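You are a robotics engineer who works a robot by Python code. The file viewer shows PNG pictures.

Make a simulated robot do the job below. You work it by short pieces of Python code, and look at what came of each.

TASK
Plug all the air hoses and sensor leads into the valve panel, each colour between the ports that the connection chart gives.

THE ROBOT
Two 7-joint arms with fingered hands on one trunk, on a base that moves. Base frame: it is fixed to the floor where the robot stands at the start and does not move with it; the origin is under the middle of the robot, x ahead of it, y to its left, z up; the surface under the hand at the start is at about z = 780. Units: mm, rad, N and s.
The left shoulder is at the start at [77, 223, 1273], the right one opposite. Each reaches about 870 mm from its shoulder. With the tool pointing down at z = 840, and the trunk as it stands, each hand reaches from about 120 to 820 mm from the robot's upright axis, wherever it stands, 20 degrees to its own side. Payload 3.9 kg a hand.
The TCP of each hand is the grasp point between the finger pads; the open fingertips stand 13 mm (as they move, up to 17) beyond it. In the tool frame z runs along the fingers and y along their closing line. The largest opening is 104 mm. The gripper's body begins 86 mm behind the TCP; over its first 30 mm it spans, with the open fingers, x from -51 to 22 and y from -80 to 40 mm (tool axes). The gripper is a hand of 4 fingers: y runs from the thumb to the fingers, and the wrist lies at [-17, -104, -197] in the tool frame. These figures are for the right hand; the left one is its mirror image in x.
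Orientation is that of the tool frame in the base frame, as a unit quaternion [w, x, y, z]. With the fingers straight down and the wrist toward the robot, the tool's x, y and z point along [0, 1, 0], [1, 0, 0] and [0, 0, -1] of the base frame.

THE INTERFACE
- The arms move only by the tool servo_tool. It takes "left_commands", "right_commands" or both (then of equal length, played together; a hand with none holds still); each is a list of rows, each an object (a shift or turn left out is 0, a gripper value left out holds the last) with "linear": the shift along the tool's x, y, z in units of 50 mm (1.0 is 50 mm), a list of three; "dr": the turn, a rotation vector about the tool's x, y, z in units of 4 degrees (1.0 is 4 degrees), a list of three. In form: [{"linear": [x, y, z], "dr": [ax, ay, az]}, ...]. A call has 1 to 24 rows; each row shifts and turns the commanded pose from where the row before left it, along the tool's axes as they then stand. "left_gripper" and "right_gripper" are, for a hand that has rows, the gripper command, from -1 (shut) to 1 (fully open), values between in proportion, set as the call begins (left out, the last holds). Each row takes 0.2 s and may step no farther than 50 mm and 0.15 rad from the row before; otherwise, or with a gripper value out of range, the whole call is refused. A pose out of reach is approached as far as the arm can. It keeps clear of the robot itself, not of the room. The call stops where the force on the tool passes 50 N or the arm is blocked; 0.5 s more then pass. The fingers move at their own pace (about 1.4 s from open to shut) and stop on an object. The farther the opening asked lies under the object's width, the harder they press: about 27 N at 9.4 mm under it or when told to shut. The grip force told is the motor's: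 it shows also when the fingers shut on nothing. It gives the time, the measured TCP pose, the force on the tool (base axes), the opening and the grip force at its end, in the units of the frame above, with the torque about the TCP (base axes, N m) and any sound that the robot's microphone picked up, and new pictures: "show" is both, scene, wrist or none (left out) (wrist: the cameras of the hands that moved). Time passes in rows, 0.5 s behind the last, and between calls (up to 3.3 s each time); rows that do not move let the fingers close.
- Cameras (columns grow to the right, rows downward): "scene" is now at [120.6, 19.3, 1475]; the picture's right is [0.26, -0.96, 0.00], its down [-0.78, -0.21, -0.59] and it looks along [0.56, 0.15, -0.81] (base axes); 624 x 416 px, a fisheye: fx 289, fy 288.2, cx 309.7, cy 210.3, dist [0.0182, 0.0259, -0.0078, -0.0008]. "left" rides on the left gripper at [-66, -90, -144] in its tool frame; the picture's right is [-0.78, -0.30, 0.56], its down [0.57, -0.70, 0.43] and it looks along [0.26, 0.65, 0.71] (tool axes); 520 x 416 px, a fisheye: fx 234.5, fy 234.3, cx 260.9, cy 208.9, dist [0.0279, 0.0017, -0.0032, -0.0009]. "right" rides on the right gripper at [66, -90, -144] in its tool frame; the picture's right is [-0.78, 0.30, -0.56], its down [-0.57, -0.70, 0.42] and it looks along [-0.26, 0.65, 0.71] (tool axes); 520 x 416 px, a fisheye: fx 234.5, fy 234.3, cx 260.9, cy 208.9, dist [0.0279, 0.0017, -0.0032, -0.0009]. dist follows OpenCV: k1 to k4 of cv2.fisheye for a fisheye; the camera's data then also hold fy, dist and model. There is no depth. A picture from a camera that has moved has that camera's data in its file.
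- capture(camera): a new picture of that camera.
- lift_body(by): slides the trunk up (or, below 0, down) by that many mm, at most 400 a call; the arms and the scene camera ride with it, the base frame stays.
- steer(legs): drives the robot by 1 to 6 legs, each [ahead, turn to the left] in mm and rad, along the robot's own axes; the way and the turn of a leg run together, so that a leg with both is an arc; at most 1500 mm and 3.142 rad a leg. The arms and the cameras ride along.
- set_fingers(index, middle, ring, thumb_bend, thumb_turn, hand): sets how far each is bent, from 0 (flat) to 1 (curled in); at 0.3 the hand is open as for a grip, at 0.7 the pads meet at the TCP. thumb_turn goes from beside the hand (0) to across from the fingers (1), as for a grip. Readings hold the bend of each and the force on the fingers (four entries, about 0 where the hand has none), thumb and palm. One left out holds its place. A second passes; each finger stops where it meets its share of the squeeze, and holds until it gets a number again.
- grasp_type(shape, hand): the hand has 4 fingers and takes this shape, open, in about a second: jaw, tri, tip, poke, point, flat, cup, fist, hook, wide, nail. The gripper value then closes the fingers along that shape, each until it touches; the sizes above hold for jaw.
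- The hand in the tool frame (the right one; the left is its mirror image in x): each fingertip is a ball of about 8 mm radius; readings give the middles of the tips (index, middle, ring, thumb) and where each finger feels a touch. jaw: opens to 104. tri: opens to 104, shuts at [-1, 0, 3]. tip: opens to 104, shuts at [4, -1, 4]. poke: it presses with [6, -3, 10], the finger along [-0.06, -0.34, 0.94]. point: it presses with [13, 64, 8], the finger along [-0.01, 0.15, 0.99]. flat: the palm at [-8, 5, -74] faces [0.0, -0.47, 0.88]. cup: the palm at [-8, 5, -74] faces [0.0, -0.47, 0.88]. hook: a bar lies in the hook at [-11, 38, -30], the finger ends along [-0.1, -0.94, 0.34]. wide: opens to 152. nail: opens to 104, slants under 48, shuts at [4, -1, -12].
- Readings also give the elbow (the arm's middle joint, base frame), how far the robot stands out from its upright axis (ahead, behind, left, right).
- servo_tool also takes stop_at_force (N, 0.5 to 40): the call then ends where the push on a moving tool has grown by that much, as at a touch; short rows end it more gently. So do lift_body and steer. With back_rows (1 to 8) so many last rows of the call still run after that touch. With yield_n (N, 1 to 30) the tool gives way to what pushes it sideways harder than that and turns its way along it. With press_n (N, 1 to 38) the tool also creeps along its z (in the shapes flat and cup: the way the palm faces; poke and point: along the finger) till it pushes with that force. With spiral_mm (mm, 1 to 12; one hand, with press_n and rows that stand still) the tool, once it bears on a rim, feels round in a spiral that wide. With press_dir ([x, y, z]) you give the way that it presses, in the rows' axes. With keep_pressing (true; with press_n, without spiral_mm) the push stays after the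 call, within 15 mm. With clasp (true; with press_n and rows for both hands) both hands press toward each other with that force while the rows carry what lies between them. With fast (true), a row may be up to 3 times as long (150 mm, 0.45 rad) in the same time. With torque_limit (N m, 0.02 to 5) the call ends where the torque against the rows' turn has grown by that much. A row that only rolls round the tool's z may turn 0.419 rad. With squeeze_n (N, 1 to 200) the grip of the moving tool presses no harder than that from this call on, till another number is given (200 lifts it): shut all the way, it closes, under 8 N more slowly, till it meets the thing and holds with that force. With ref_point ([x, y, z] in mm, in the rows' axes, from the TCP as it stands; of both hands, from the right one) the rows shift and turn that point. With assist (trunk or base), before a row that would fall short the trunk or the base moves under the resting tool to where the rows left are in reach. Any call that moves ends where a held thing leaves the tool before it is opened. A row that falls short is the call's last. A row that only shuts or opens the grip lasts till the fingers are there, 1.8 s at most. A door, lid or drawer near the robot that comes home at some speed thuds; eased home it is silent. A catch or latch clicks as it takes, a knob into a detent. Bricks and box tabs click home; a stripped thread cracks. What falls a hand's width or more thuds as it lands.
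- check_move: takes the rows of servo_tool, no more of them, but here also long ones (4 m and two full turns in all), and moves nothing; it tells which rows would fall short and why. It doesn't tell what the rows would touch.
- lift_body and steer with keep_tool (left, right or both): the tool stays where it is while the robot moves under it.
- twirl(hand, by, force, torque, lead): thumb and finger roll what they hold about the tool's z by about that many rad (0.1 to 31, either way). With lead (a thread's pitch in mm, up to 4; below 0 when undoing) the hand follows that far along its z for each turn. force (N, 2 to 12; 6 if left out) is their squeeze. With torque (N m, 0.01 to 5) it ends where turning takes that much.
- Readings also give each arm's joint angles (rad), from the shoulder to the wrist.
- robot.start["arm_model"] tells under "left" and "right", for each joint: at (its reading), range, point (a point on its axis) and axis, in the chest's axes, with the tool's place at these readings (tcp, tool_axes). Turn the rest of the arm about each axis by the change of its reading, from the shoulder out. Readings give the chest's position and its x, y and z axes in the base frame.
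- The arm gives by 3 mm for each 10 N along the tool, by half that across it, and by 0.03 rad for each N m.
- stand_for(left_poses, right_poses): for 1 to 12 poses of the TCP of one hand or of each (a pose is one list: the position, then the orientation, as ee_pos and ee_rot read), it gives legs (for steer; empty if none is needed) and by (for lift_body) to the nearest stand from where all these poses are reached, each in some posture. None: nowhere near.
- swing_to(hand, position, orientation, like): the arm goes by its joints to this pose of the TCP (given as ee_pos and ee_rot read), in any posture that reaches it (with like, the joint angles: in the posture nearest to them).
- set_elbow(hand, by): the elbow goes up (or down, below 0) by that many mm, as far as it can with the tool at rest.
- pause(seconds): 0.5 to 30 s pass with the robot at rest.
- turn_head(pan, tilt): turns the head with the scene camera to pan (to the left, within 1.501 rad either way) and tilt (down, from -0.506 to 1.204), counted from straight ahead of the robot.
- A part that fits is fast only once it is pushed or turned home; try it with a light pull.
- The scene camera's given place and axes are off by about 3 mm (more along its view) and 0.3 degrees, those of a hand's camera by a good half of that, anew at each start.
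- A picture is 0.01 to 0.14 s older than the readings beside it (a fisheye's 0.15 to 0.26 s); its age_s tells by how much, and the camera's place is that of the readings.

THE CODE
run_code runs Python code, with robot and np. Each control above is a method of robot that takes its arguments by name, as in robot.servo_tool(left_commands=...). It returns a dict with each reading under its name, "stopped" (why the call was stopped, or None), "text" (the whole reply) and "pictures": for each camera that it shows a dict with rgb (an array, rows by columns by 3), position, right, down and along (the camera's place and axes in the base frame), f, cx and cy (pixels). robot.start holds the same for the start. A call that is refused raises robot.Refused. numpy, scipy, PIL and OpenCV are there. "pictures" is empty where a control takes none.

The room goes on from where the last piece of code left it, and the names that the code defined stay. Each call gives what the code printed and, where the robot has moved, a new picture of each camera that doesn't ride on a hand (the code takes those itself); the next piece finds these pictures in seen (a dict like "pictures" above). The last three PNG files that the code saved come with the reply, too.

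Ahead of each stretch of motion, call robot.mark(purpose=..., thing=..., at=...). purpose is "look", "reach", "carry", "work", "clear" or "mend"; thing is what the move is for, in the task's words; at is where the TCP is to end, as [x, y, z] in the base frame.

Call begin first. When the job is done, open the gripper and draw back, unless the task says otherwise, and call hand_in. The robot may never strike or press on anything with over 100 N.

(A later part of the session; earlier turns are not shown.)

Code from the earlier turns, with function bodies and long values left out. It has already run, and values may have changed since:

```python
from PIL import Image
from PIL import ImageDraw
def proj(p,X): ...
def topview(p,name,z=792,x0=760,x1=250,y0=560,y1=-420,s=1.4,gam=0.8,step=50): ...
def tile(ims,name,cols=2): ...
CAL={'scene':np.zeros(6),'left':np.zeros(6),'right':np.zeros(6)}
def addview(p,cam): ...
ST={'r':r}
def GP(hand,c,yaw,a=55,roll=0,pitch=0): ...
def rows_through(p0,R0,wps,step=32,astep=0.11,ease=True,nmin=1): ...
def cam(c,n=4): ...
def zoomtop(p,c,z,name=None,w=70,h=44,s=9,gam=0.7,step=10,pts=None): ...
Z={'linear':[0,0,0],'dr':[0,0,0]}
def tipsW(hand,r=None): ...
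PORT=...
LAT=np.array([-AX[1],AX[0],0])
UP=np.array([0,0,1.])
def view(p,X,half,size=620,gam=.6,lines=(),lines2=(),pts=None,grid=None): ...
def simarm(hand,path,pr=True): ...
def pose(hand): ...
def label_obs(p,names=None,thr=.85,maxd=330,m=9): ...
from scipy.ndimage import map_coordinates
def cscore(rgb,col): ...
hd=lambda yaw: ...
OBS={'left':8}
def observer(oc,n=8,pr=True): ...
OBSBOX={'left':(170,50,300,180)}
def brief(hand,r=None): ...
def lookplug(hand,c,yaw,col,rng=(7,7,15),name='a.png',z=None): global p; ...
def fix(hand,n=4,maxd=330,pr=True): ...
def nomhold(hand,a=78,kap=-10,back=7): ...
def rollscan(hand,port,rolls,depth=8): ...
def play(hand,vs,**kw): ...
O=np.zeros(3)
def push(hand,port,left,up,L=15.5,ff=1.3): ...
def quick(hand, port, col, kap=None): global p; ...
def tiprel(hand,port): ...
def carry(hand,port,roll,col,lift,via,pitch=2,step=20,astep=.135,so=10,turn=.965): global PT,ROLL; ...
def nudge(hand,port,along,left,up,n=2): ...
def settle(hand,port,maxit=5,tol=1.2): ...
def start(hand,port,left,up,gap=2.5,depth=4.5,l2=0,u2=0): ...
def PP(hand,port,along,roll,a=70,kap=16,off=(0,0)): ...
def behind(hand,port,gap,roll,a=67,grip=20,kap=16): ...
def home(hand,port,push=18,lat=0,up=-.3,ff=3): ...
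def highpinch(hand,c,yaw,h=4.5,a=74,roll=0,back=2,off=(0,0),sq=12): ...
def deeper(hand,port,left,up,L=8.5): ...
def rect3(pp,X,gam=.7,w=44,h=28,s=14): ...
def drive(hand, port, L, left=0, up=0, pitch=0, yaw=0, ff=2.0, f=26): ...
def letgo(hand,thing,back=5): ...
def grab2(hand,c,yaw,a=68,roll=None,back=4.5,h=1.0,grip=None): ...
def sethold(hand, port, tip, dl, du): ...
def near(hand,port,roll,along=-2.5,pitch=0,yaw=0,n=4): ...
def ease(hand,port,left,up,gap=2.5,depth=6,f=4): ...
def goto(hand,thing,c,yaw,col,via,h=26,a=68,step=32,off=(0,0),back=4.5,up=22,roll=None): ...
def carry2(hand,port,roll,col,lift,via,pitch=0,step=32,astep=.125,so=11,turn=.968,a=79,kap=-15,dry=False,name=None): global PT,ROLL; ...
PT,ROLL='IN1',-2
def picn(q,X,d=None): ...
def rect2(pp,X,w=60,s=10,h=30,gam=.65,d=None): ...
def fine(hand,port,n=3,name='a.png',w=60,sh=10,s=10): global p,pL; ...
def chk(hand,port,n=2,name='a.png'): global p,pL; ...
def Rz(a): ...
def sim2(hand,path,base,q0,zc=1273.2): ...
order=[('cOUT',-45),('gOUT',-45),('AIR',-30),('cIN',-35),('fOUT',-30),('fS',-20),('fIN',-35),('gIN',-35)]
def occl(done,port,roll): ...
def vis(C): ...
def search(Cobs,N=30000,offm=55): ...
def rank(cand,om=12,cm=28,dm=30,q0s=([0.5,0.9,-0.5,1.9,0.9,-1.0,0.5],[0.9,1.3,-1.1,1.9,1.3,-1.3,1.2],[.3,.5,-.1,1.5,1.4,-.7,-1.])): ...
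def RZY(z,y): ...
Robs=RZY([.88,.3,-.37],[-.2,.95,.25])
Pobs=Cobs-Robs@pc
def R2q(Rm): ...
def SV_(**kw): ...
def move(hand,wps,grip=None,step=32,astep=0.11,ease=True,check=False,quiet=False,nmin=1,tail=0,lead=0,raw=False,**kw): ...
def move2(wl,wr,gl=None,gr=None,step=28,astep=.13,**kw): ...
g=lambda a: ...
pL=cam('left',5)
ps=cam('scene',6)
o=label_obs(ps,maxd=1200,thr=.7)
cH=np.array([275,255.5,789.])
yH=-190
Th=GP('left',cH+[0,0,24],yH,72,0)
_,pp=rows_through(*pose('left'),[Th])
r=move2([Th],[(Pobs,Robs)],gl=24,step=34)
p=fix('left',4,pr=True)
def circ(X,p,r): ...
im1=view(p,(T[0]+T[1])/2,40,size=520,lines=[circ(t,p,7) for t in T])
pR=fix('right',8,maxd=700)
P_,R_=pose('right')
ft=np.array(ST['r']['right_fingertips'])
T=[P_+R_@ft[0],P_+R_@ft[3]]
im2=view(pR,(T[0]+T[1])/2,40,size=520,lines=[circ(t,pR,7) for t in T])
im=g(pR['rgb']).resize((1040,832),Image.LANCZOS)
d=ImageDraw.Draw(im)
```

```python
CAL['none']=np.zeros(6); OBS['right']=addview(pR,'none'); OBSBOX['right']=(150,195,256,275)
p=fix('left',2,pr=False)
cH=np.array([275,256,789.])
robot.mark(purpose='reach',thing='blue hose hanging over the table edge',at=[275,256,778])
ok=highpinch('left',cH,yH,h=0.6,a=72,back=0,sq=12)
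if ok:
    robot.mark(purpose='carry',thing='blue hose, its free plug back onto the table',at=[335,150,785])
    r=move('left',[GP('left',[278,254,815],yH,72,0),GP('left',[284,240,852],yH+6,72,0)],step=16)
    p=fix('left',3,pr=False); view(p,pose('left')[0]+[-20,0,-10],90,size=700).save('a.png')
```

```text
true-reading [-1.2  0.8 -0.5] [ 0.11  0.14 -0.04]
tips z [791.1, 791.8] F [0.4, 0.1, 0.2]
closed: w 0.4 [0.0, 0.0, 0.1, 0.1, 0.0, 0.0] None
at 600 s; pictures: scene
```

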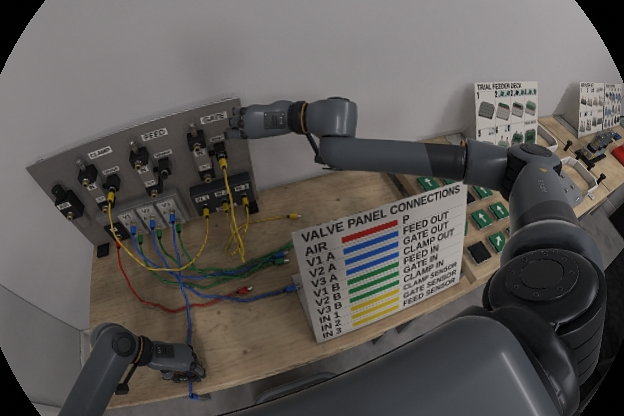

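```python
p=fix('left',4,pr=False)
tile([view(p,cH,45,size=520),zoomtop(p,cH,785,w=90,h=90,s=5.77,step=10)],'a.png')
print([t.round(1) for t in tipsW('left')], ST['r']['text'])
```

```text
true-reading [-0.7  0.9  1. ] [ 0.03  0.07 -0.11]
[array([274.5, 250.7, 790.3]), array([280. , 265.3, 790. ])] time: 599.5
left_ee_pos: [277.3, 255.0, 777.5]
left_ee_rot: [-0.032, 0.988, 0.019, -0.151]
left_force: [0.5, 0.9, 1.8]
left_mean force: [0.26, 0.4, 0.96]
left_ft_torque: [0.0, -0.03, 0.01]
left_grip_width: 0.4
left_grip_force: 12.5
left_shape: nail
left_bend: [0.76, 0.97, 0.99, 0.52, 1.0]
left_finger forces: [0.0, 0.0, 0.1, 0.1, 0.0, 0.0]
left_fingertips: [[-6.7, 3.3, -11.6], [10.2, -3.2, -53.8], [30.2, -6.8, -59.8], [-0.6, -11.1, -12.1]]
left_joint angles: [-0.274, 0.883, -0.431, 2.119, 1.271, -1.312, -0.962]
left_elbow: [44.1, 482.6, 1079.6]
right_ee_pos: [686.5, -39.7, 1108.6]
right_ee_rot: [0.534, -0.021, 0.828, 0.168]
right_force: [0.1, 0.9, -0.3]
right_mean force: [0.21, 0.01, -0.07]
right_ft_torque: [-0.01, 0.01, 0.01]
right_grip_width: 28.6
right_grip_force: 0.1
right_shape: nail
right_bend: [0.71, 0.93, 0.95, 0.5, 1.0]
right_finger forces: [0.0, 0.0, 0.0, 0.1, 0.0, 0.0]
right_fingertips: [[8.4, 20.4, -11.4], [-11.4, -4.5, -45.9], [-30.1, -6.9, -54.2], [1.5, -21.2, -13.2]]
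right_joint angles: [0.829, 1.164, -1.107, 1.852, 0.461, 0.134, -0.311]
right_elbow: [265.9, -410.0, 1214.3]
left joints allow a turn about the tool's z of: [3.665, -2.269]
trunk travel left (down, up): [-725.0, 215.0]
robot x, y, heading: [19.3, 42.8, 0.002]
stands out: [677.0, 239.0, 518.0, 521.0]
chest position: [19.9, 42.3, 1270.7]
chest axes: [[1.0, -0.0002, -0.0001], [0.0002, 1.0, 0.0], [0.0001, 0.0, 1.0]]
head pan, tilt: [-0.379, 0.902]
stops so far: 1
at 603 s; pictures: a.png
```

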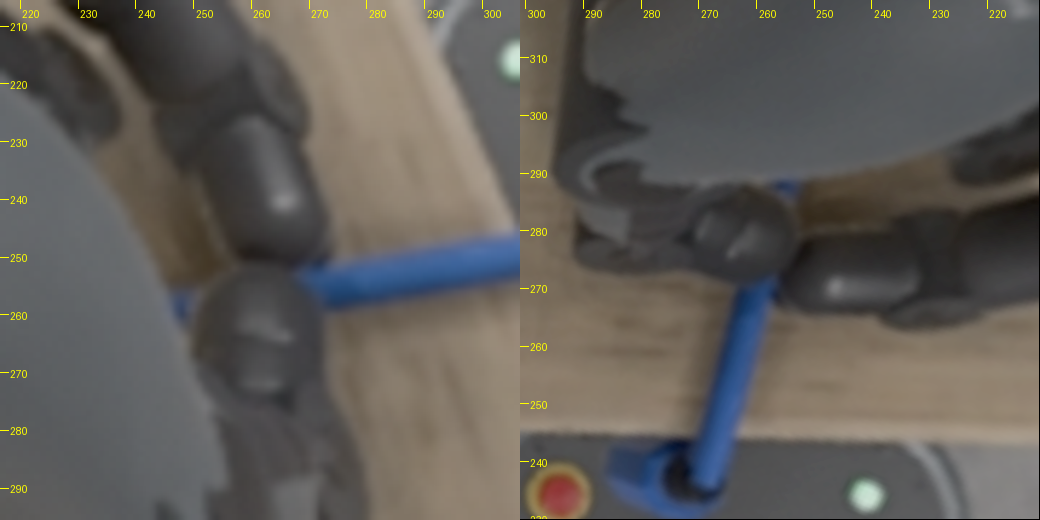

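```python
robot.mark(purpose='mend',thing='blue plug hanging at the table edge',at=[232,269,757])
wp=[GP('left',[270,258,800],-187,75,0),GP('left',[240,268,802],-178,88,0),GP('left',[231.5,269,792],-177,92,0)]
r=move('left',wp,grip=27,step=11,astep=.09)
p=fix('left',4,pr=False)
tile([view(p,[234,269,772],45,size=520),zoomtop(p,[234,269],772,w=90,h=90,s=5.77,step=10)],'a.png')
print([t.round(1) for t in tipsW('left')],p['position'])
```

```text
t 605.2 pinch [231.4, 269.0, 791.1] F [0.1, 0.4, -0.2] tips [-9.7, 19.5, -11.6] [-0.8, -21.6, -12.7] ff [0.0, 0.1, 0.0, 0.0, 0.1, 0.0] q [-0.79, 0.87, -0.25, 2.34, 1.06, -0.86, -1.13] elb [-83.0, 465.0, 1135.0]
   > stops so far: 1
   err [-0.1 -0.1 -0.9] [-0.4 -0.1 -0.1]
true-reading [-0.5  0.1  0.2] [ 0.23  0.12 -0.16]
[array([232.4, 247. , 790.5]), array([230.4, 289. , 791.3])] [145.63364563 337.06089432 918.96400583]
at 606 s; pictures: scene, a.png
```

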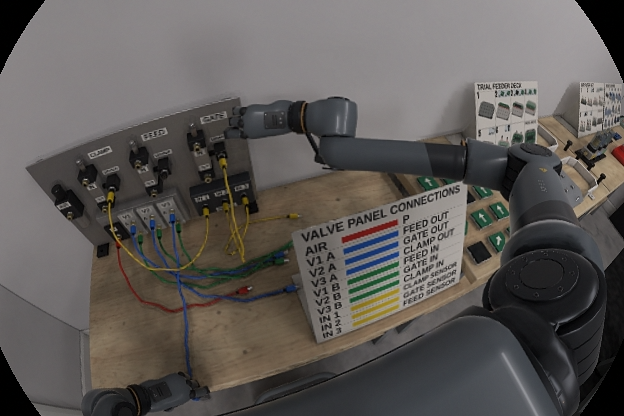

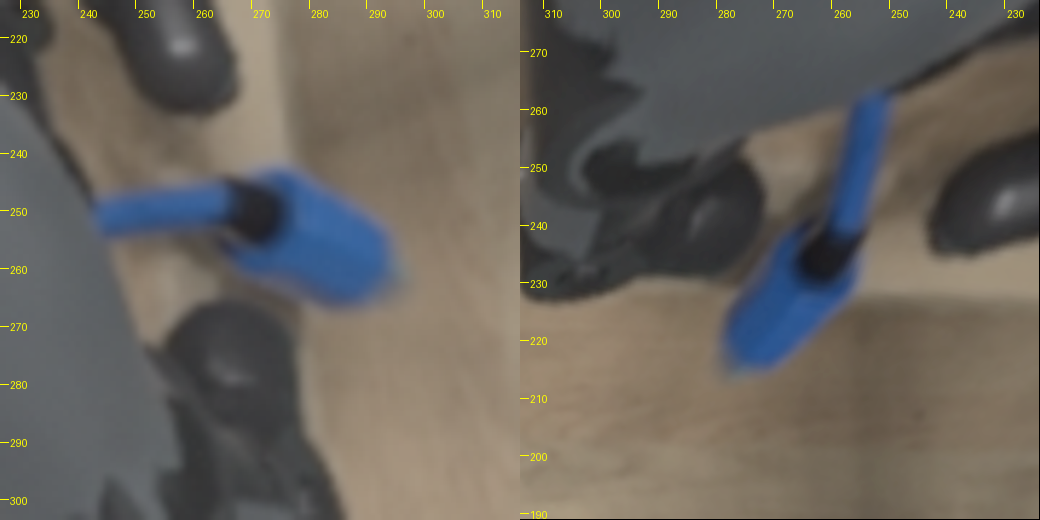

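```python
r=move('left',[GP('left',[231.5,263,784],-176,92,0),GP('left',[232,262.5,763.5],-175,92,0)],step=9,quiet=True,raw=True,tail=1)
print([t.round(1) for t in tipsW('left')],r['left_force'])
if not r['stopped'] and np.linalg.norm(r['left_force'])<3:
    r=SV_(left_commands=[Z]*4,left_gripper=-1,squeeze_n=9); brief('left')
    if r['left_grip_width']>4:
        robot.mark(purpose='carry',thing='blue hose, its free plug back onto the table',at=[310,135,780])
        r=move('left',[GP('left',[229,262,795],-175,90,0),GP('left',[240,250,828],-170,84,0)],step=16)
p=fix('left',3,pr=False); view(p,pose('left')[0]+[0,0,0],60,size=600).save('a.png')
```

```text
[array([233.9, 236.9, 769.5]), array([230.5, 278.8, 770.4])] [-3.1, 1.1, 15.4]
true-reading [-0.7  2.8 -1.1] [0.02 0.05 0.12]
at 609 s; pictures: scene, a.png
```

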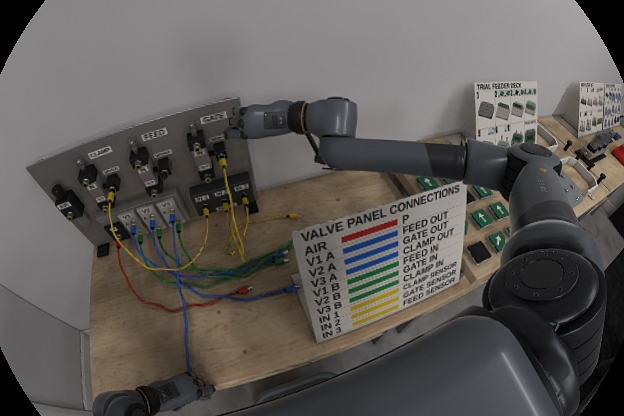

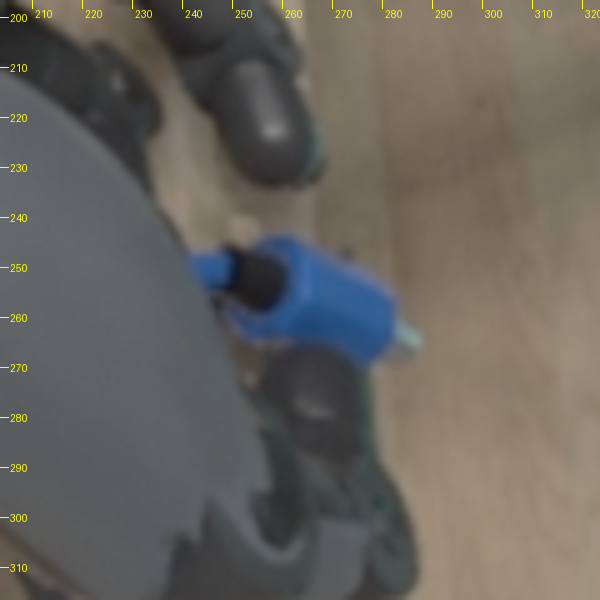

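```python
r=play('left',[[0,0.5,7.5],O]); print([t.round(1) for t in tipsW('left')])
r=SV_(left_commands=[Z]*4,left_gripper=-1,squeeze_n=10); brief('left'); print(r['left_grip_width'])
if r['left_grip_width']>3:
    robot.mark(purpose='carry',thing='blue hose, its free plug back onto the table',at=[310,135,780])
    r=move('left',[GP('left',[229,262,800],-175,90,0),GP('left',[238,252,834],-170,84,0)],step=16)
p=fix('left',3,pr=False); view(p,pose('left')[0]+[0,0,0],60,size=600).save('a.png')
```

```text
t 609.5 pinch [232.0, 262.5, 773.5] F [-2.4, 2.8, 7.0] tips [-9.1, 20.5, -11.1] [-0.8, -21.6, -12.7] ff [1.9, 0.0, 0.0, 0.0, 0.0, 0.1] q [-0.77, 0.82, -0.3, 2.3, 0.99, -0.82, -1.11] elb [-84.0, 453.0, 1123.0]
   > left_touch: [[-4.2, 40.1, -17.8], -, -, -]
   > stops so far: 1
[array([234.7, 239.8, 772.3]), array([230.3, 282.5, 773.9])]
t 611.4 pinch [231.2, 261.8, 772.5] F [-1.42, 0.14, 3.18] tips [-8.5, 8.8, -10.5] [0.6, -16.8, -14.2] ff [9.5, 0.0, 0.1, 0.0, 10.1, 0.0] q [-0.77, 0.82, -0.3, 2.29, 0.98, -0.82, -1.1] elb [-81.0, 456.0, 1122.0]
   > left_touch: [[-4.2, 4.4, -7.4], -, -, [-1.5, -10.4, -11.1]]
   > stops so far: 1
7.7
t 613.2 pinch [239.6, 252.0, 834.6] F [0.3, 0.3, -0.6] tips [-8.5, 8.8, -10.5] [1.5, -15.8, -14.2] ff [9.3, 0.0, 0.0, 0.0, 9.4, 0.0] q [-0.77, 0.85, -0.2, 2.45, 1.03, -1.0, -0.83] elb [-78.0, 466.0, 1128.0]
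   > left_touch: [[-3.6, 4.4, -7.2], -, -, [-0.6, -10.5, -10.2]]
   > stops so far: 1
   err [ 1.6 -0.1  0.6] [-0.4 -0.1  0.1]
true-reading [-1.7  0.6 -0.3] [ 0.14 -0.02 -0.09]
at 613 s; pictures: scene, a.png
```

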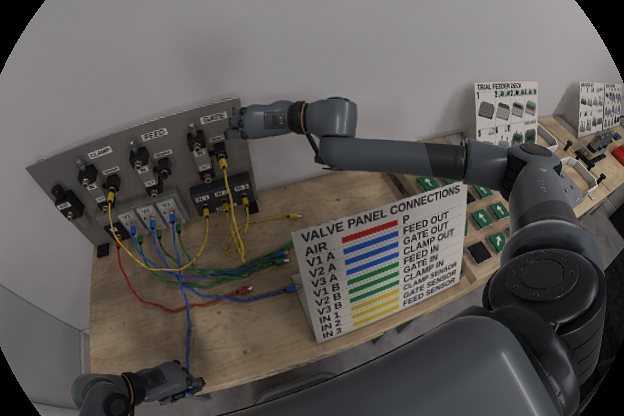

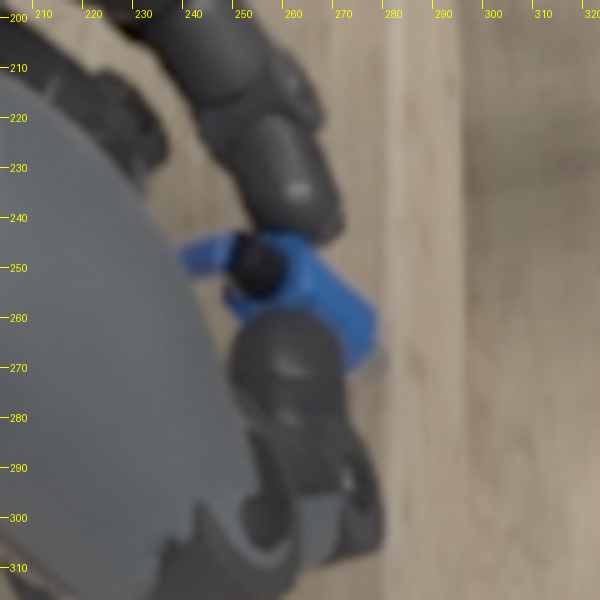

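```python
yw=-130; E=np.array([322,98,793.5]); d=hd(yw)
robot.mark(purpose='carry',thing='blue hose, its free plug back onto the table',at=[318,95,782])
wp=[GP('left',[275,180,842],-152,70,0),GP('left',E+19*d+[0,0,31],yw,56,0),GP('left',E+17*d+[0,0,20],yw,55,0)]
r=move('left',wp,step=26,astep=.12)
p=fix('left',3,pr=False); view(p,pose('left')[0]+[0,0,0],60,size=600).save('a.png')
```

```text
t 615.5 pinch [313.6, 85.3, 813.8] F [-0.5, 0.8, 3.4] tips [-8.5, 8.8, -10.5] [1.5, -15.8, -14.2] ff [10.0, 0.0, 0.0, 0.0, 10.6, 0.0] q [-0.47, 0.34, -0.51, 2.18, 0.65, -1.08, 0.05] elb [-29.0, 343.0, 1014.0]
   > left_touch: [[-4.2, 3.4, -7.9], -, -, [0.4, -9.9, -9.9]]
   > stops so far: 1
   err [2.6 0.3 0.3] [-0.1  0.   0.1]
true-reading [-0.8  0.9  0.1] [ 0.04  0.07 -0.06]
at 616 s; pictures: scene, a.png
```

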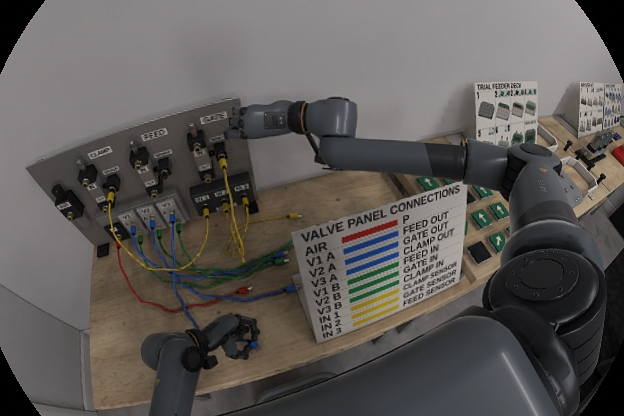

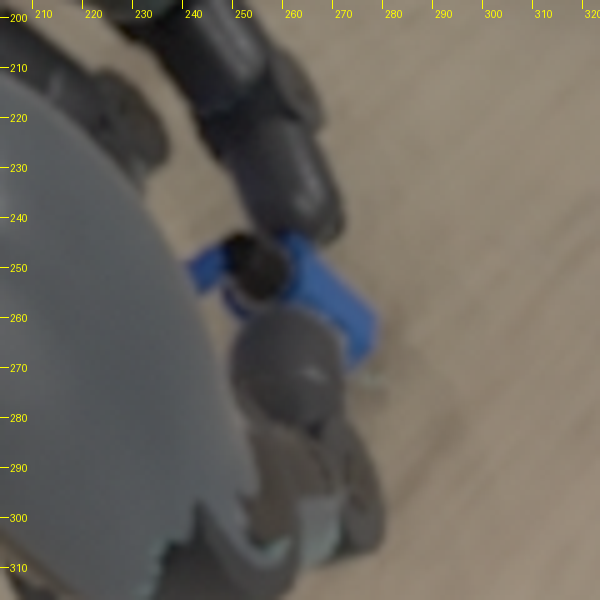

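```python
p0,R0=pose('left')
r=play('left',[-4*d-1.8*UP,-4*d-3*UP,-4*d-4*UP,-3*d-5*UP,-2*d-5*UP],stop_at_force=8)
p=fix('left',3,pr=False); view(p,pose('left')[0]+[0,0,0],60,size=600).save('a.png')
```

```text
t 617.1 pinch [323.4, 94.8, 796.0] F [-1.7, 0.4, 6.4] tips [-7.1, 7.7, -11.5] [-1.8, -15.9, -12.2] ff [7.5, 0.0, 0.1, 0.0, 10.7, 0.0] q [-0.43, 0.35, -0.49, 2.11, 0.7, -1.05, 0.01] elb [-16.0, 349.0, 1010.0]
   > left_touch: [[-3.2, 4.3, -4.8], -, -, [-0.7, -11.4, -6.8]]
   > stops so far: 1
true-reading [-0.   2.5 -0.1] [0.07 0.08 0.06]
at 617 s; pictures: scene, a.png
```

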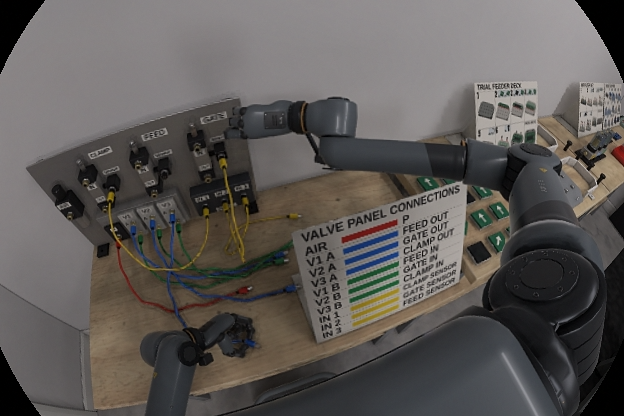

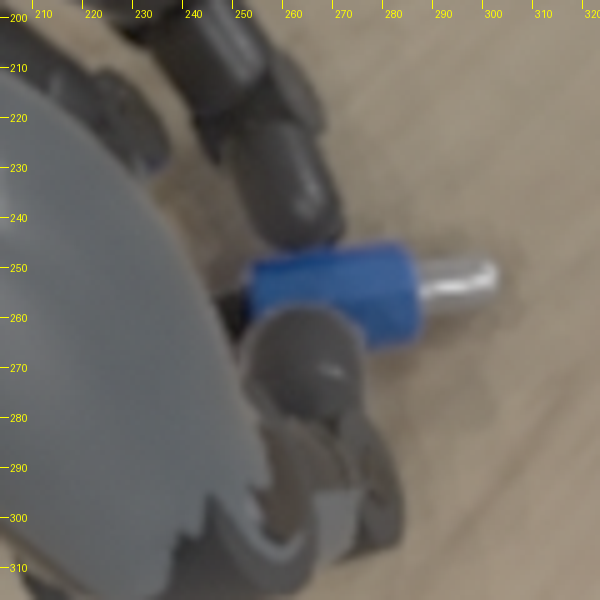

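```python
robot.mark(purpose='reach',thing='blue hose, free plug',at=[321,94,779])
r=move('left',[GP('left',[323,97,797],yw,68,1)],grip=24,lead=1,step=8,astep=.09,raw=True,tail=1)
c,yaw=lookplug('left',np.array([320,94,789.]),yw,'B',rng=(8,8,18))
```

```text
t 620.5 pinch [322.3, 97.5, 795.8] F [0.0, -0.4, -0.1] tips [-9.3, 18.6, -12.5] [0.3, -20.3, -13.1] ff [0.0, 0.0, 0.0, 0.0, 0.1, 0.0] q [-0.51, 0.33, -0.58, 2.16, 0.38, -0.97, 0.04] elb [-37.0, 338.0, 1019.0]
   > stops so far: 1
   err [-0.8  0.5 -1.2] [-0.1  0.1 -0. ]
true-reading [ 0.1  0.7 -0.4] [-0.   -0.13 -0.09]
plug [307.3  87.2 789. ] yaw -122.0 score 36.1 [13.4 -5.4  8. ]
at 620 s; pictures: scene, a.png
```

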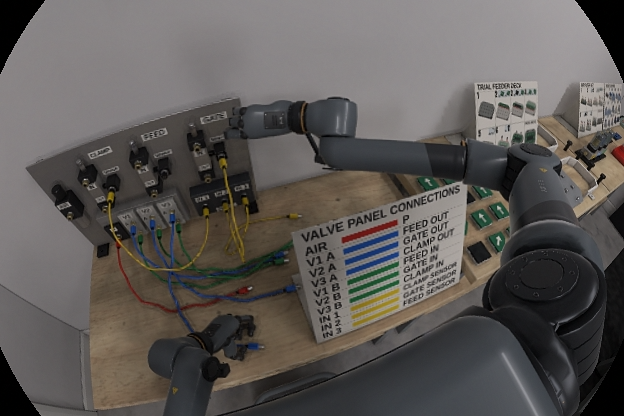

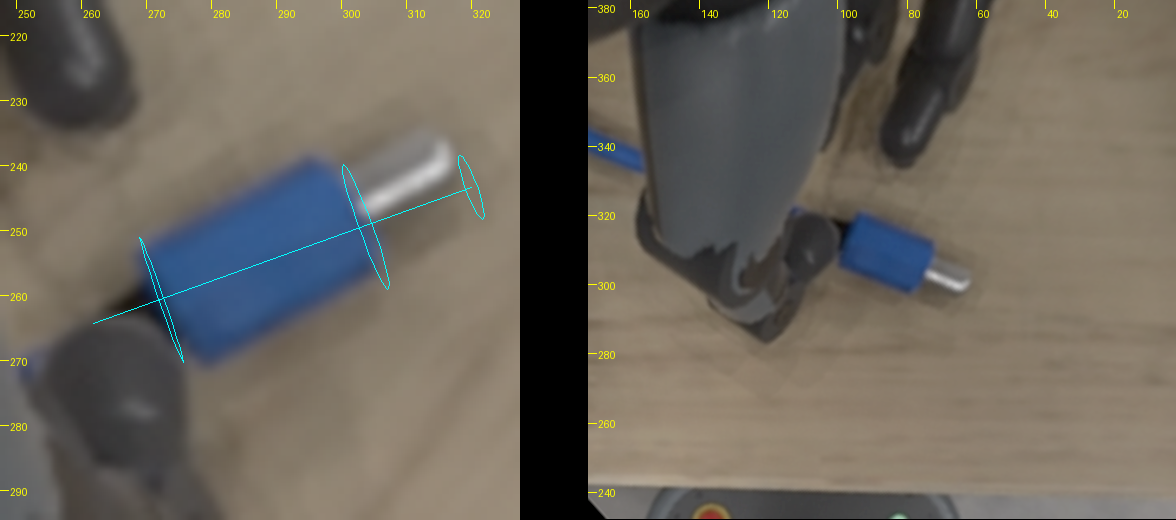

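```python
c,yaw=lookplug('left',np.array([309,86,789.]),-112,'B',rng=(4,4,9))
nomhold('left',79,-15,4)
rollscan('left','cOUT',[-20,-30,-40,-50],depth=13)
via=[(-300,-210,-105,-80,-8),(-235,-45,-15,-40,-22),(-120,3,6,-10,-36),(-50,2,1,-2,-40)]
carry2('left','cOUT',-40,'B',(0,0,24),via,dry=True)
# rough 3D of the hoses from two fixed views
def carve(cols='YBGR',s=5,box=((400,670),(-160,520),(783,1110))):
    ps=cam('scene',4); pr=observer('right',4,pr=False)
    G=np.stack(np.meshgrid(*[np.arange(a,b,s) for a,b in box],indexing='ij'),-1).reshape(-1,3).astype(float); out={}
    for col in cols:
        ok=np.ones(len(G),bool)
        for q in (ps,pr):
            Sc=cscore(np.asarray(q['rgb'],float),col); U=proj(q,G); H,W=Sc.shape
            ins=(U[:,0]>0)&(U[:,0]<W-1)&(U[:,1]>0)&(U[:,1]<H-1)
            v=map_coordinates(Sc,[U[:,1],U[:,0]],order=1,mode='nearest'); ok&=ins&(v>THR[col])
        out[col]=G[ok]
    return out
```

```text
true-reading [ 0.1  0.7 -0.4] [-0.   -0.13 -0.09]
plug [308.1  87.1 789. ] yaw -109.3 score 41.2 [-0.6 -1.3  2.7]
cOUT -20 [(7.4, 'tMCP', 'cSplug'), (11.5, 'tMCP', 'cShose'), (18.1, 'iDIP', 'ccyl')] err 0.000 chart 241 margin 0.32
cOUT -30 [(16.2, 'tMCP', 'cSplug'), (17.3, 'iDIP', 'ccyl'), (20.4, 'tMCP', 'cShose')] err 0.000 chart 241 margin 0.29
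cOUT -40 [(16.3, 'iDIP', 'ccyl'), (19.4, 'tIP', 'cSplug'), (19.6, 'iDIP', 'manifold')] err 0.000 chart 242 margin 0.27
cOUT -50 [(15.7, 'iDIP', 'ccyl'), (17.7, 'iMCP', 'AIR'), (19.1, 'iDIP', 'manifold')] err 0.000 chart 242 margin 0.27
(19.6, 'tIP', 'cShose') [(16.3, 'iDIP', 'ccyl'), (19.4, 'tIP', 'cSplug'), (19.6, 'iDIP', 'manifold')]
  sim: maxerr 0.000 minchart 241 endchart 323 margin 0.07 q [ 0.49  0.13  0.29  1.58  0.17 -1.79  1.35] elb [ 259.  298. 1034.] wrist [ 561.  413. 1165.]
23 every row is in reach
at 620 s; pictures: scene, a.png
```

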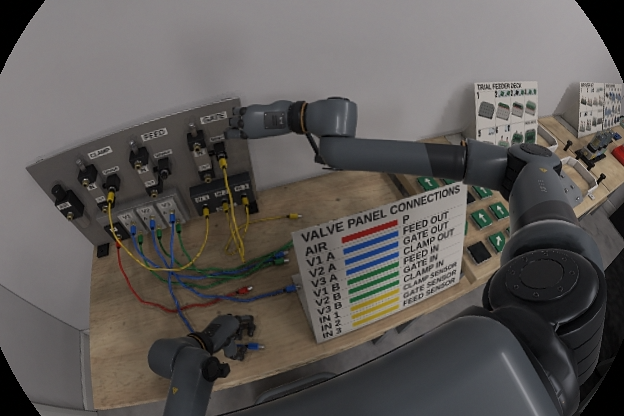

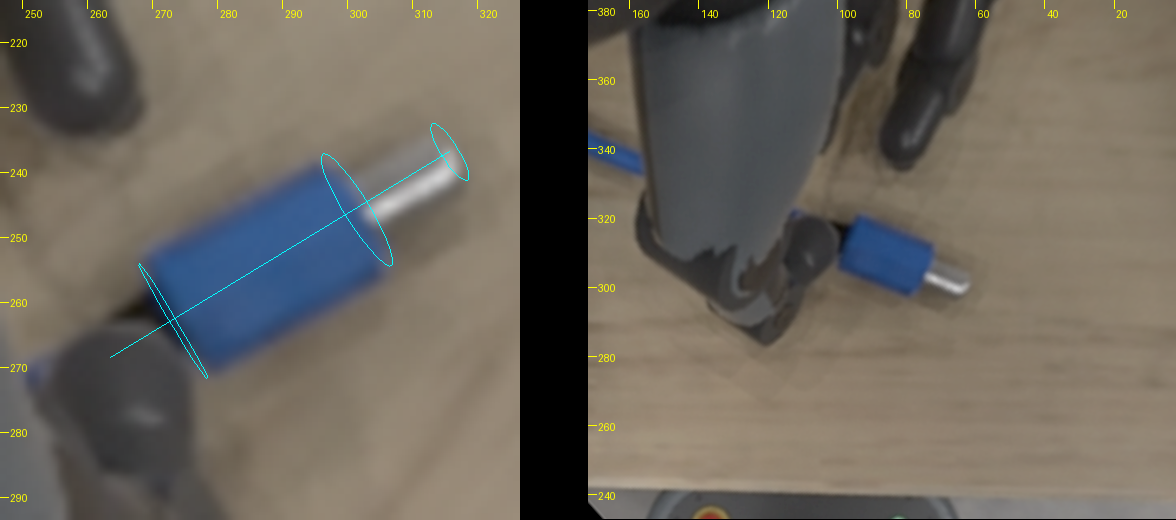

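```python
ok=grab2('left',c,-110.5,h=2.2)
if ok: print(carry2('left','cOUT',-40,'B',(0,0,24),via,name='CLAMP OUT'))
```

```text
down: tips z [790.7, 790.2] F [0.33, 0.31, -0.08]
closed: w 0.9 [3.1, 0.1, 0.0, 0.0, 2.8, 0.1] [[-6.3, 0.8, -8.5], None, None, [-3.6, -7.6, -9.5]] F [-0.03, -0.26, 0.39]
at 624 s; pictures: scene
```

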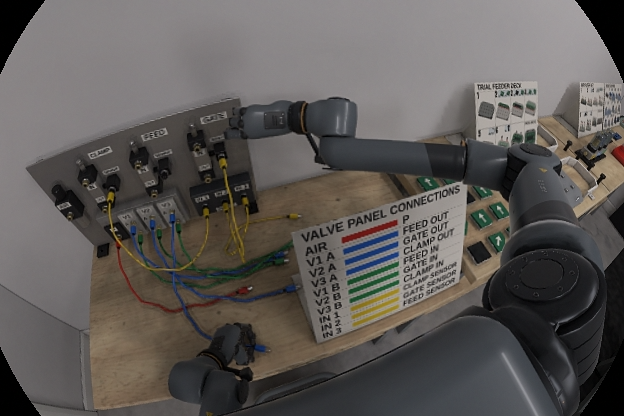

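```python
p=fix('left',4,pr=False)
tile([view(p,c,50,size=520),zoomtop(p,c,788,w=150,h=150,s=3.46,step=10)],'a.png')
topview(cam('scene',4),'t.png',z=785,x0=700,x1=220,y0=450,y1=-100,s=1.8)
print([t.round(1) for t in tipsW('left')])
```

```text
true-reading [-0.6  0.6 -0.1] [-0.08  0.06 -0.01]
[array([318.2,  86.3, 790.9]), array([301.9,  96. , 790.5])]
at 624 s; pictures: a.png, t.png
```

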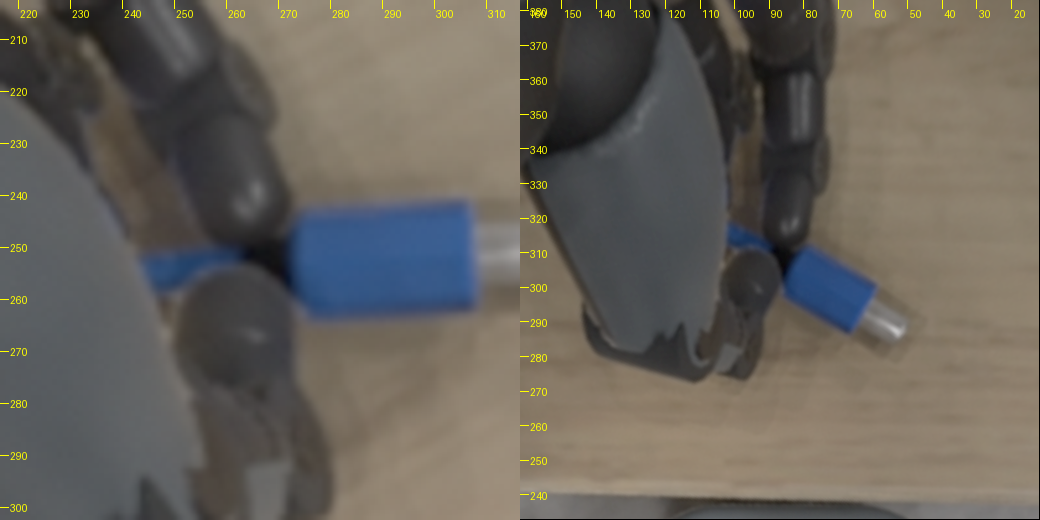

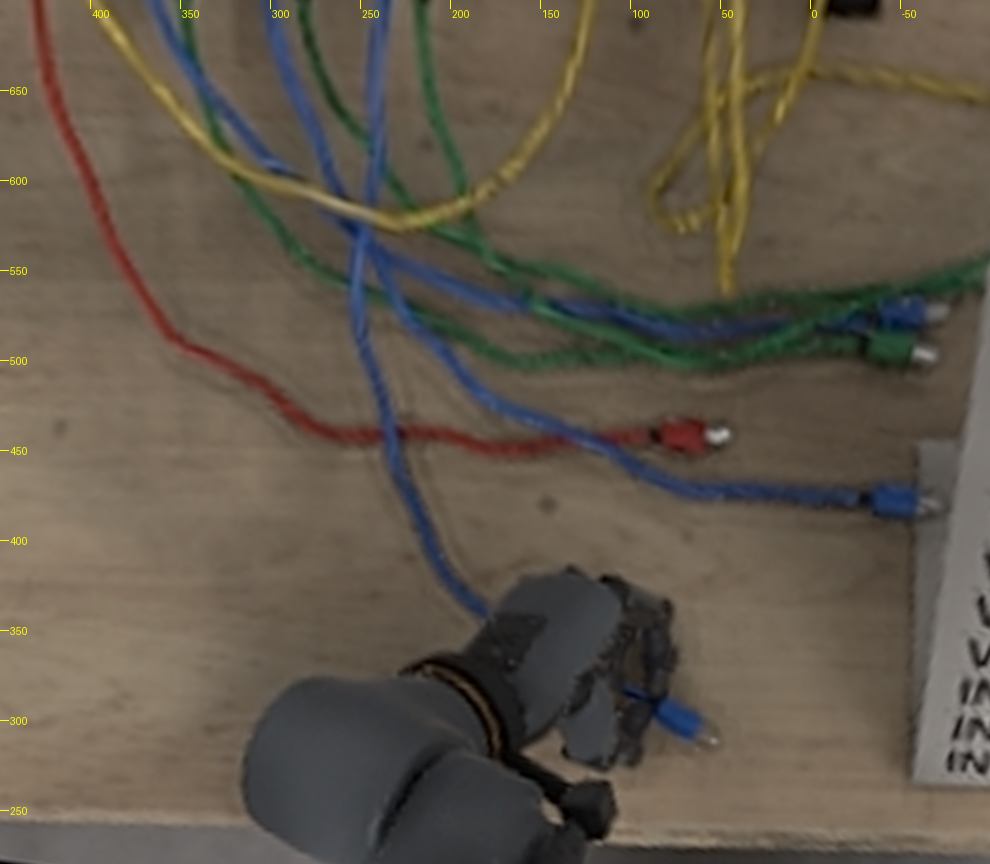

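```python
c=np.array([299.5,73,789.]); yaw=-119
robot.mark(purpose='mend',thing='blue hose, free plug',at=[301,77,779])
p0,R0=pose('left')
r=move('left',[(p0+[0,0,20],R0),GP('left',c-4.5*hd(yaw)+[0,0,22],yaw,68,1)],grip=25,lead=2,step=11,astep=.09,raw=True,tail=1)
c,yaw=lookplug('left',c,yaw,'B',rng=(9,9,18))
```

```text
t 626.7 pinch [300.6, 76.5, 812.9] F [0.6, -1.0, 0.2] tips [-8.7, 20.4, -13.0] [-0.4, -20.6, -12.9] ff [0.0, 0.0, 0.1, 0.1, 0.0, 0.0] q [-0.65, 0.3, -0.7, 2.22, 0.05, -0.88, 0.3] elb [-81.0, 318.0, 1036.0]
   > stops so far: 1
   err [-1.  -0.4  1.9] [ 0.3 -0.1  0. ]
true-reading [-1.  -0.4 -0.8] [-0.02  0.01 -0.02]
plug [291.9  78.2 789. ] yaw -103.6 score 5.5 [-0.8 -9.2 15.4]
at 627 s; pictures: scene, a.png
```

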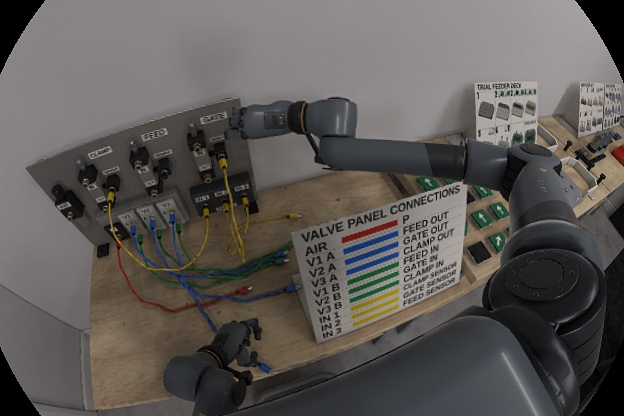

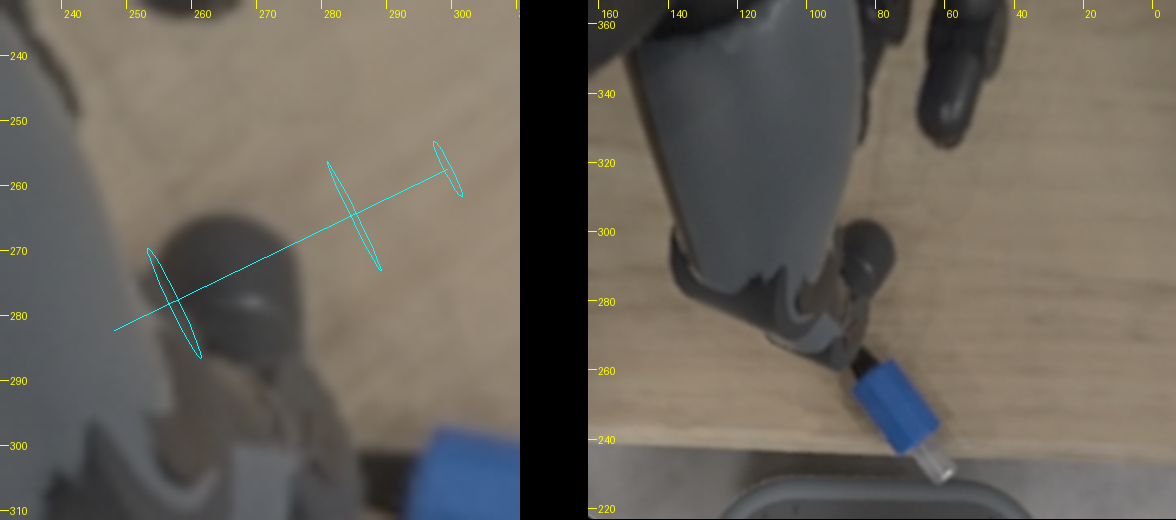

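```python
c,yaw=lookplug('left',np.array([249,75,789.]),-142,'B',rng=(5,5,12))
c,yaw=lookplug('left',c,yaw,'B',rng=(3,3,6))
topview(cam('scene',4),'t.png',z=785,x0=700,x1=200,y0=450,y1=-100,s=1.8)
move('left',[GP('left',c-4.5*hd(yaw)+[0,0,20],yaw,68,1),GP('left',c-4.5*hd(yaw)+[0,0,2],yaw,68,1)],check=True)
```

```text
true-reading [-1.  -0.4 -0.8] [-0.02  0.01 -0.02]
plug [248.5  74.4 789. ] yaw -144.3 score 45.4 [ 0.7  0.2 -2.3]
true-reading [-1.  -0.4 -0.8] [-0.02  0.01 -0.02]
plug [248.6  74.4 789. ] yaw -144.4 score 45.4 [-0.  0. -0.]
7 every row is in reach
at 627 s; pictures: scene, a.png, t.png
```

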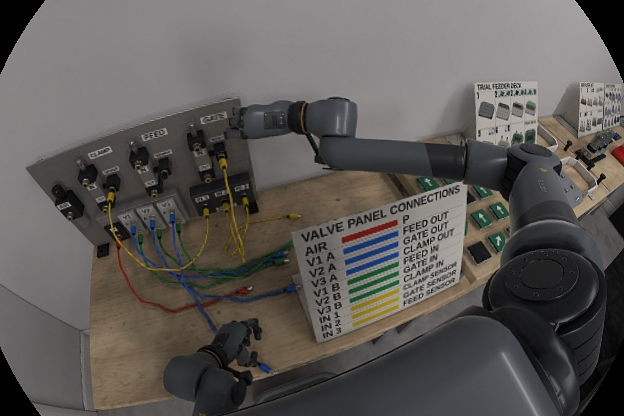

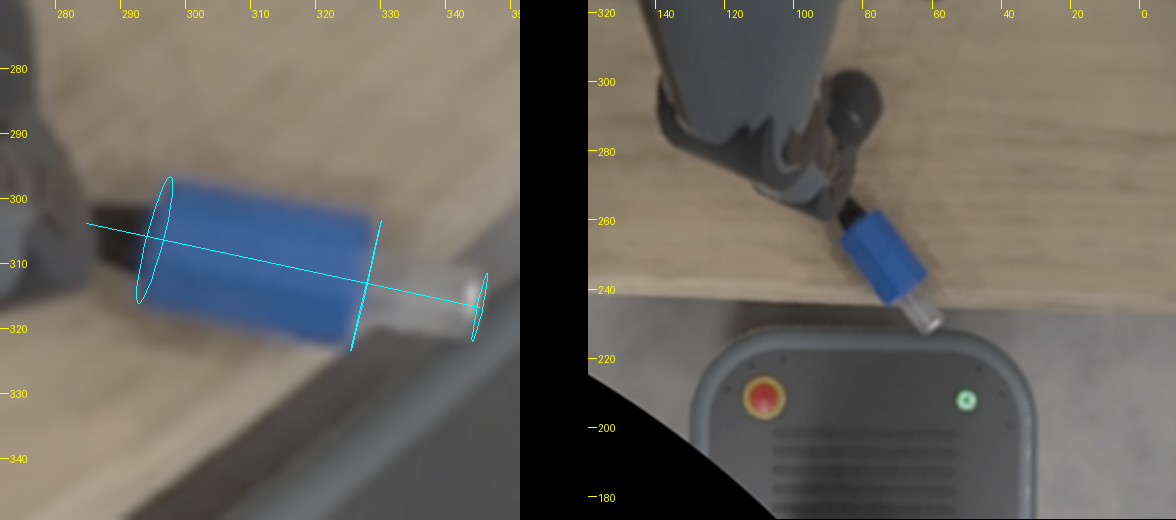

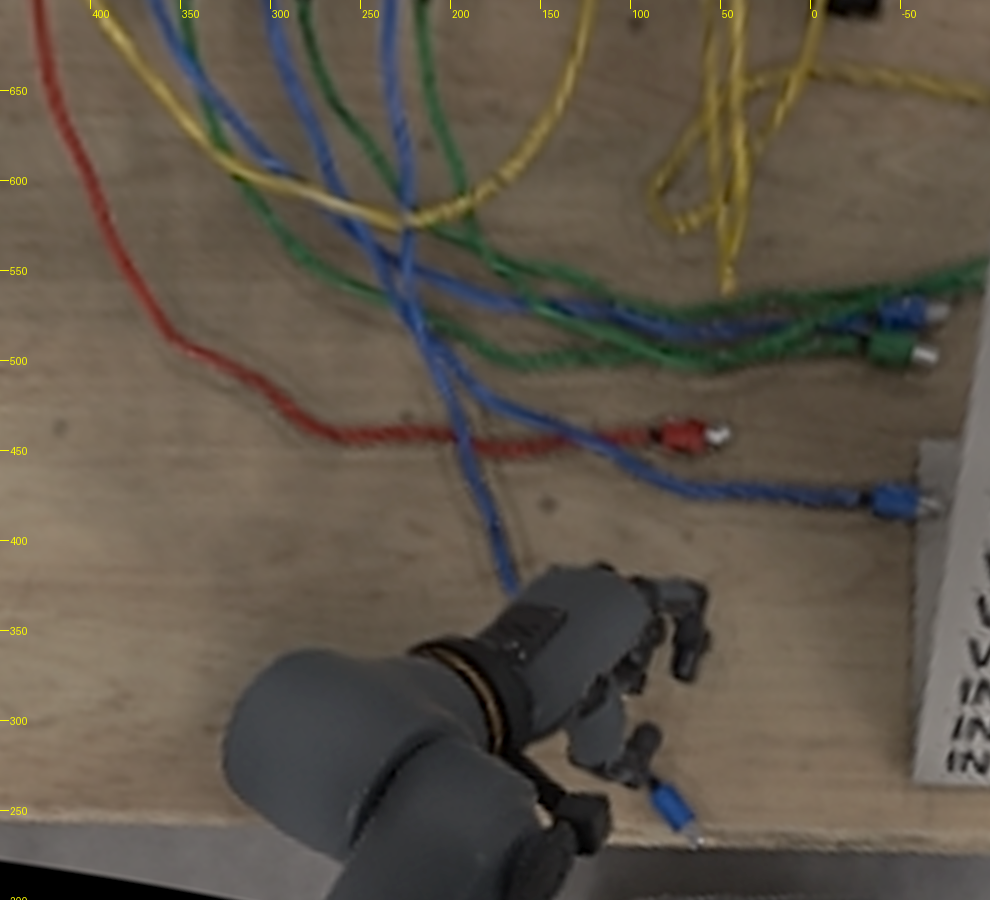

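```python
robot.mark(purpose='reach',thing='blue hose, free plug',at=[250,77,779])
r=move('left',[GP('left',c-4.5*hd(yaw)+[0,0,20],yaw,68,1)],step=20,astep=.12,quiet=True)
c2,yaw2=lookplug('left',c,yaw,'B',rng=(4,4,9))
ok=np.linalg.norm(c2-c)<4 and grab2('left',c2,yaw2,h=2.4)
via=[(-345,-235,-115,-108,-6),(-250,-70,-25,-55,-20),(-125,3,6,-12,-36),(-50,2,1,-2,-40)]
if ok: print(carry2('left','cOUT',-40,'B',(6,3,24),via,name='CLAMP OUT'))
```

```text
true-reading [ 0.2  1.  -0.9] [ 0.06 -0.06 -0.09]
plug [248.2  76.4 789. ] yaw -143.7 score 31.2 [-0.8 -1.8  0.6]
down: tips z [792.2, 791.8] F [-0.09, -0.41, -0.25]
closed: w 8.4 [23.3, 0.1, 0.0, 0.1, 22.8, 0.0] [[-6.1, 4.9, -11.3], None, None, [-1.0, -8.6, -12.6]] F [0.03, -0.07, -0.18]
t 633.8 pinch [258.0, 81.5, 815.4] F [-0.09, 0.34, -0.01] tips [-7.7, 8.4, -12.2] [-15.3, -14.9, -14.9] ff [21.1, 0.1, 0.0, 0.1, 20.6, 0.1] q [-0.48, 0.6, -0.75, 2.3, 0.44, -0.95, 0.05] elb [-36.0, 406.0, 1045.0]
   > left_touch: [[-11.4, 4.8, -10.6], -, -, [-13.4, -9.9, -12.6]]
   > stops so far: 1
t 639.3 pinch [640.1, 365.7, 974.9] F [-0.14, -0.62, 0.07] tips [-8.7, 7.9, -12.5] [-16.9, -14.7, -13.9] ff [21.7, 0.0, 0.0, 0.0, 21.1, 0.0] q [0.4, 0.38, 0.08, 1.63, 0.46, -1.73, 1.56] elb [239.0, 367.0, 1038.0]
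   > left_touch: [[-9.3, 4.1, -12.8], -, -, [-14.6, -10.1, -13.2]]
   > stops so far: 1
   err [-1.5  3.2 -0.9] [0.  0.2 0.1]
true-reading [-2.6 -0.6  0.4] [-0.29 -0.12  0.16]
tip rel. mouth: along -15.2 left 2.6 up -0.6 | yaw 0.2 pitch -0.1
pic up = left 0.99 up -0.15
pic up = left 0.19 up 0.98
F [0.3, -0.8, -0.2] mid [-37.5   3.7  -0.2]
True
at 639 s; pictures: scene, a.png
```

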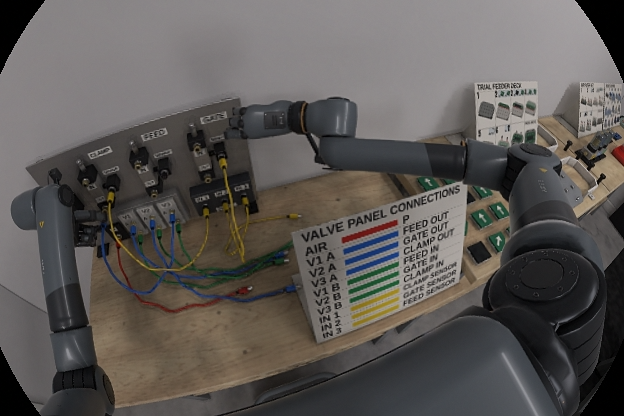

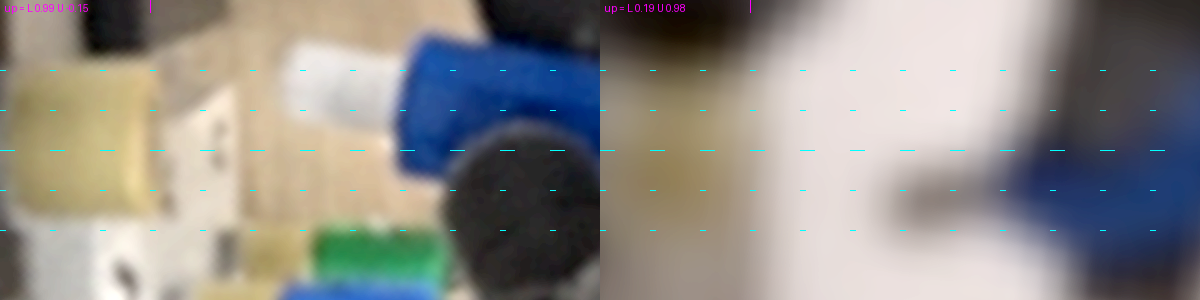

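```python
def two(v1,v2):
    A=np.array([[picn(q,PORT[PT])@LAT,picn(q,PORT[PT])[2]] for q in (p,pL)]); return np.linalg.solve(A,[v1,v2])
l,u=two(5.8,-6.1); sl,su=two(11,-8); print(l,u,sl,su)
sethold('left','cOUT',(-13.5,l,u),sl,su)
near('left','cOUT',-40,along=-3.5,pitch=-1)
```

```text
4.789957147283348 -7.161406724088354 9.614768483882731 -10.048885692289508
hold c [-14.4  -2.5  -8.9] a 78.5 kappa -28.8
[(12.2, 'iDIP', 'ccyl'), (16.0, 'iDIP', 'manifold'), (18.1, 'iMCP', 'air')]
true-reading [-3.2  1.4  0.9] [-0.06 -0.06  0.36]
tip rel. mouth: along -3.6 left 1.2 up 0.2 | yaw 0.3 pitch -0.9
pic up = left 0.99 up -0.16
pic up = left 0.19 up 0.98
F [0.0, -0.1, 0.0] mid [-27.8   2.6   2.3]
at 641 s; pictures: scene, a.png
```

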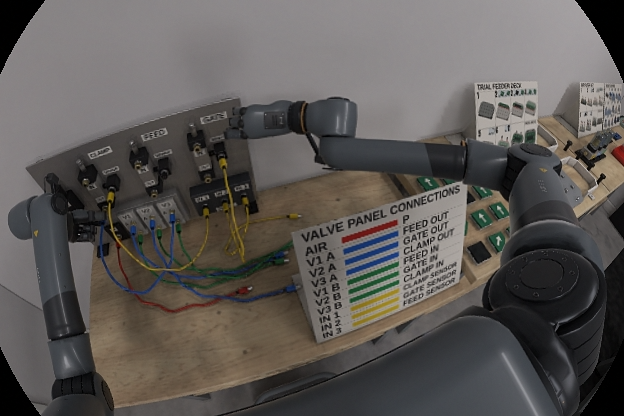

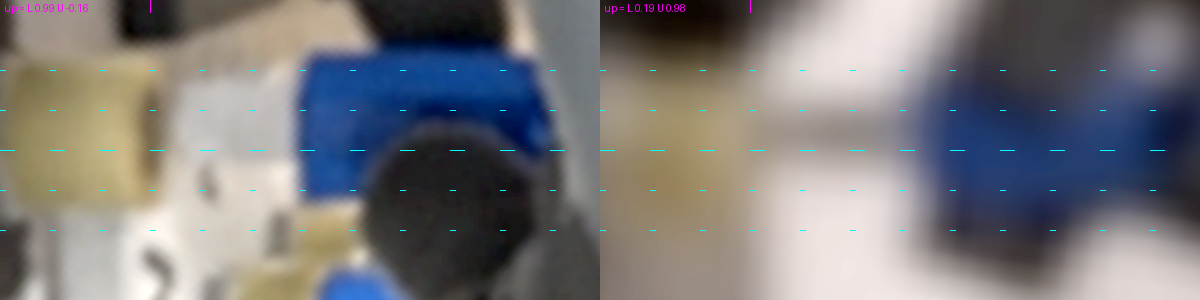

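```python
start('left','cOUT',-1.2,-1.1,gap=2.5,depth=4.5)
```

```text
t 642.2 pinch [656.4, 363.7, 975.6] F [-0.5, 0.7, -0.4] tips [-8.7, 7.9, -12.5] [-16.9, -14.7, -13.9] ff [22.1, 0.1, 0.0, 0.0, 21.6, 0.0] q [0.38, 0.39, 0.1, 1.62, 0.54, -1.56, 1.36] elb [229.0, 369.0, 1037.0]
   > left_touch: [[-9.6, 4.2, -11.6], -, -, [-15.2, -9.8, -13.5]]
   > stops so far: 1
true-reading [-3.6  0.8  0.9] [-0.12  0.14 -0.25]
tip rel. mouth: along 1.7 left -1.2 up -0.7 | yaw -0.3 pitch -1.0
pic up = left 0.99 up -0.15
pic up = left 0.19 up 0.98
F [-0.5, 0.7, -0.4] mid [-22.    1.1   1.6]
at 642 s; pictures: scene, a.png
```

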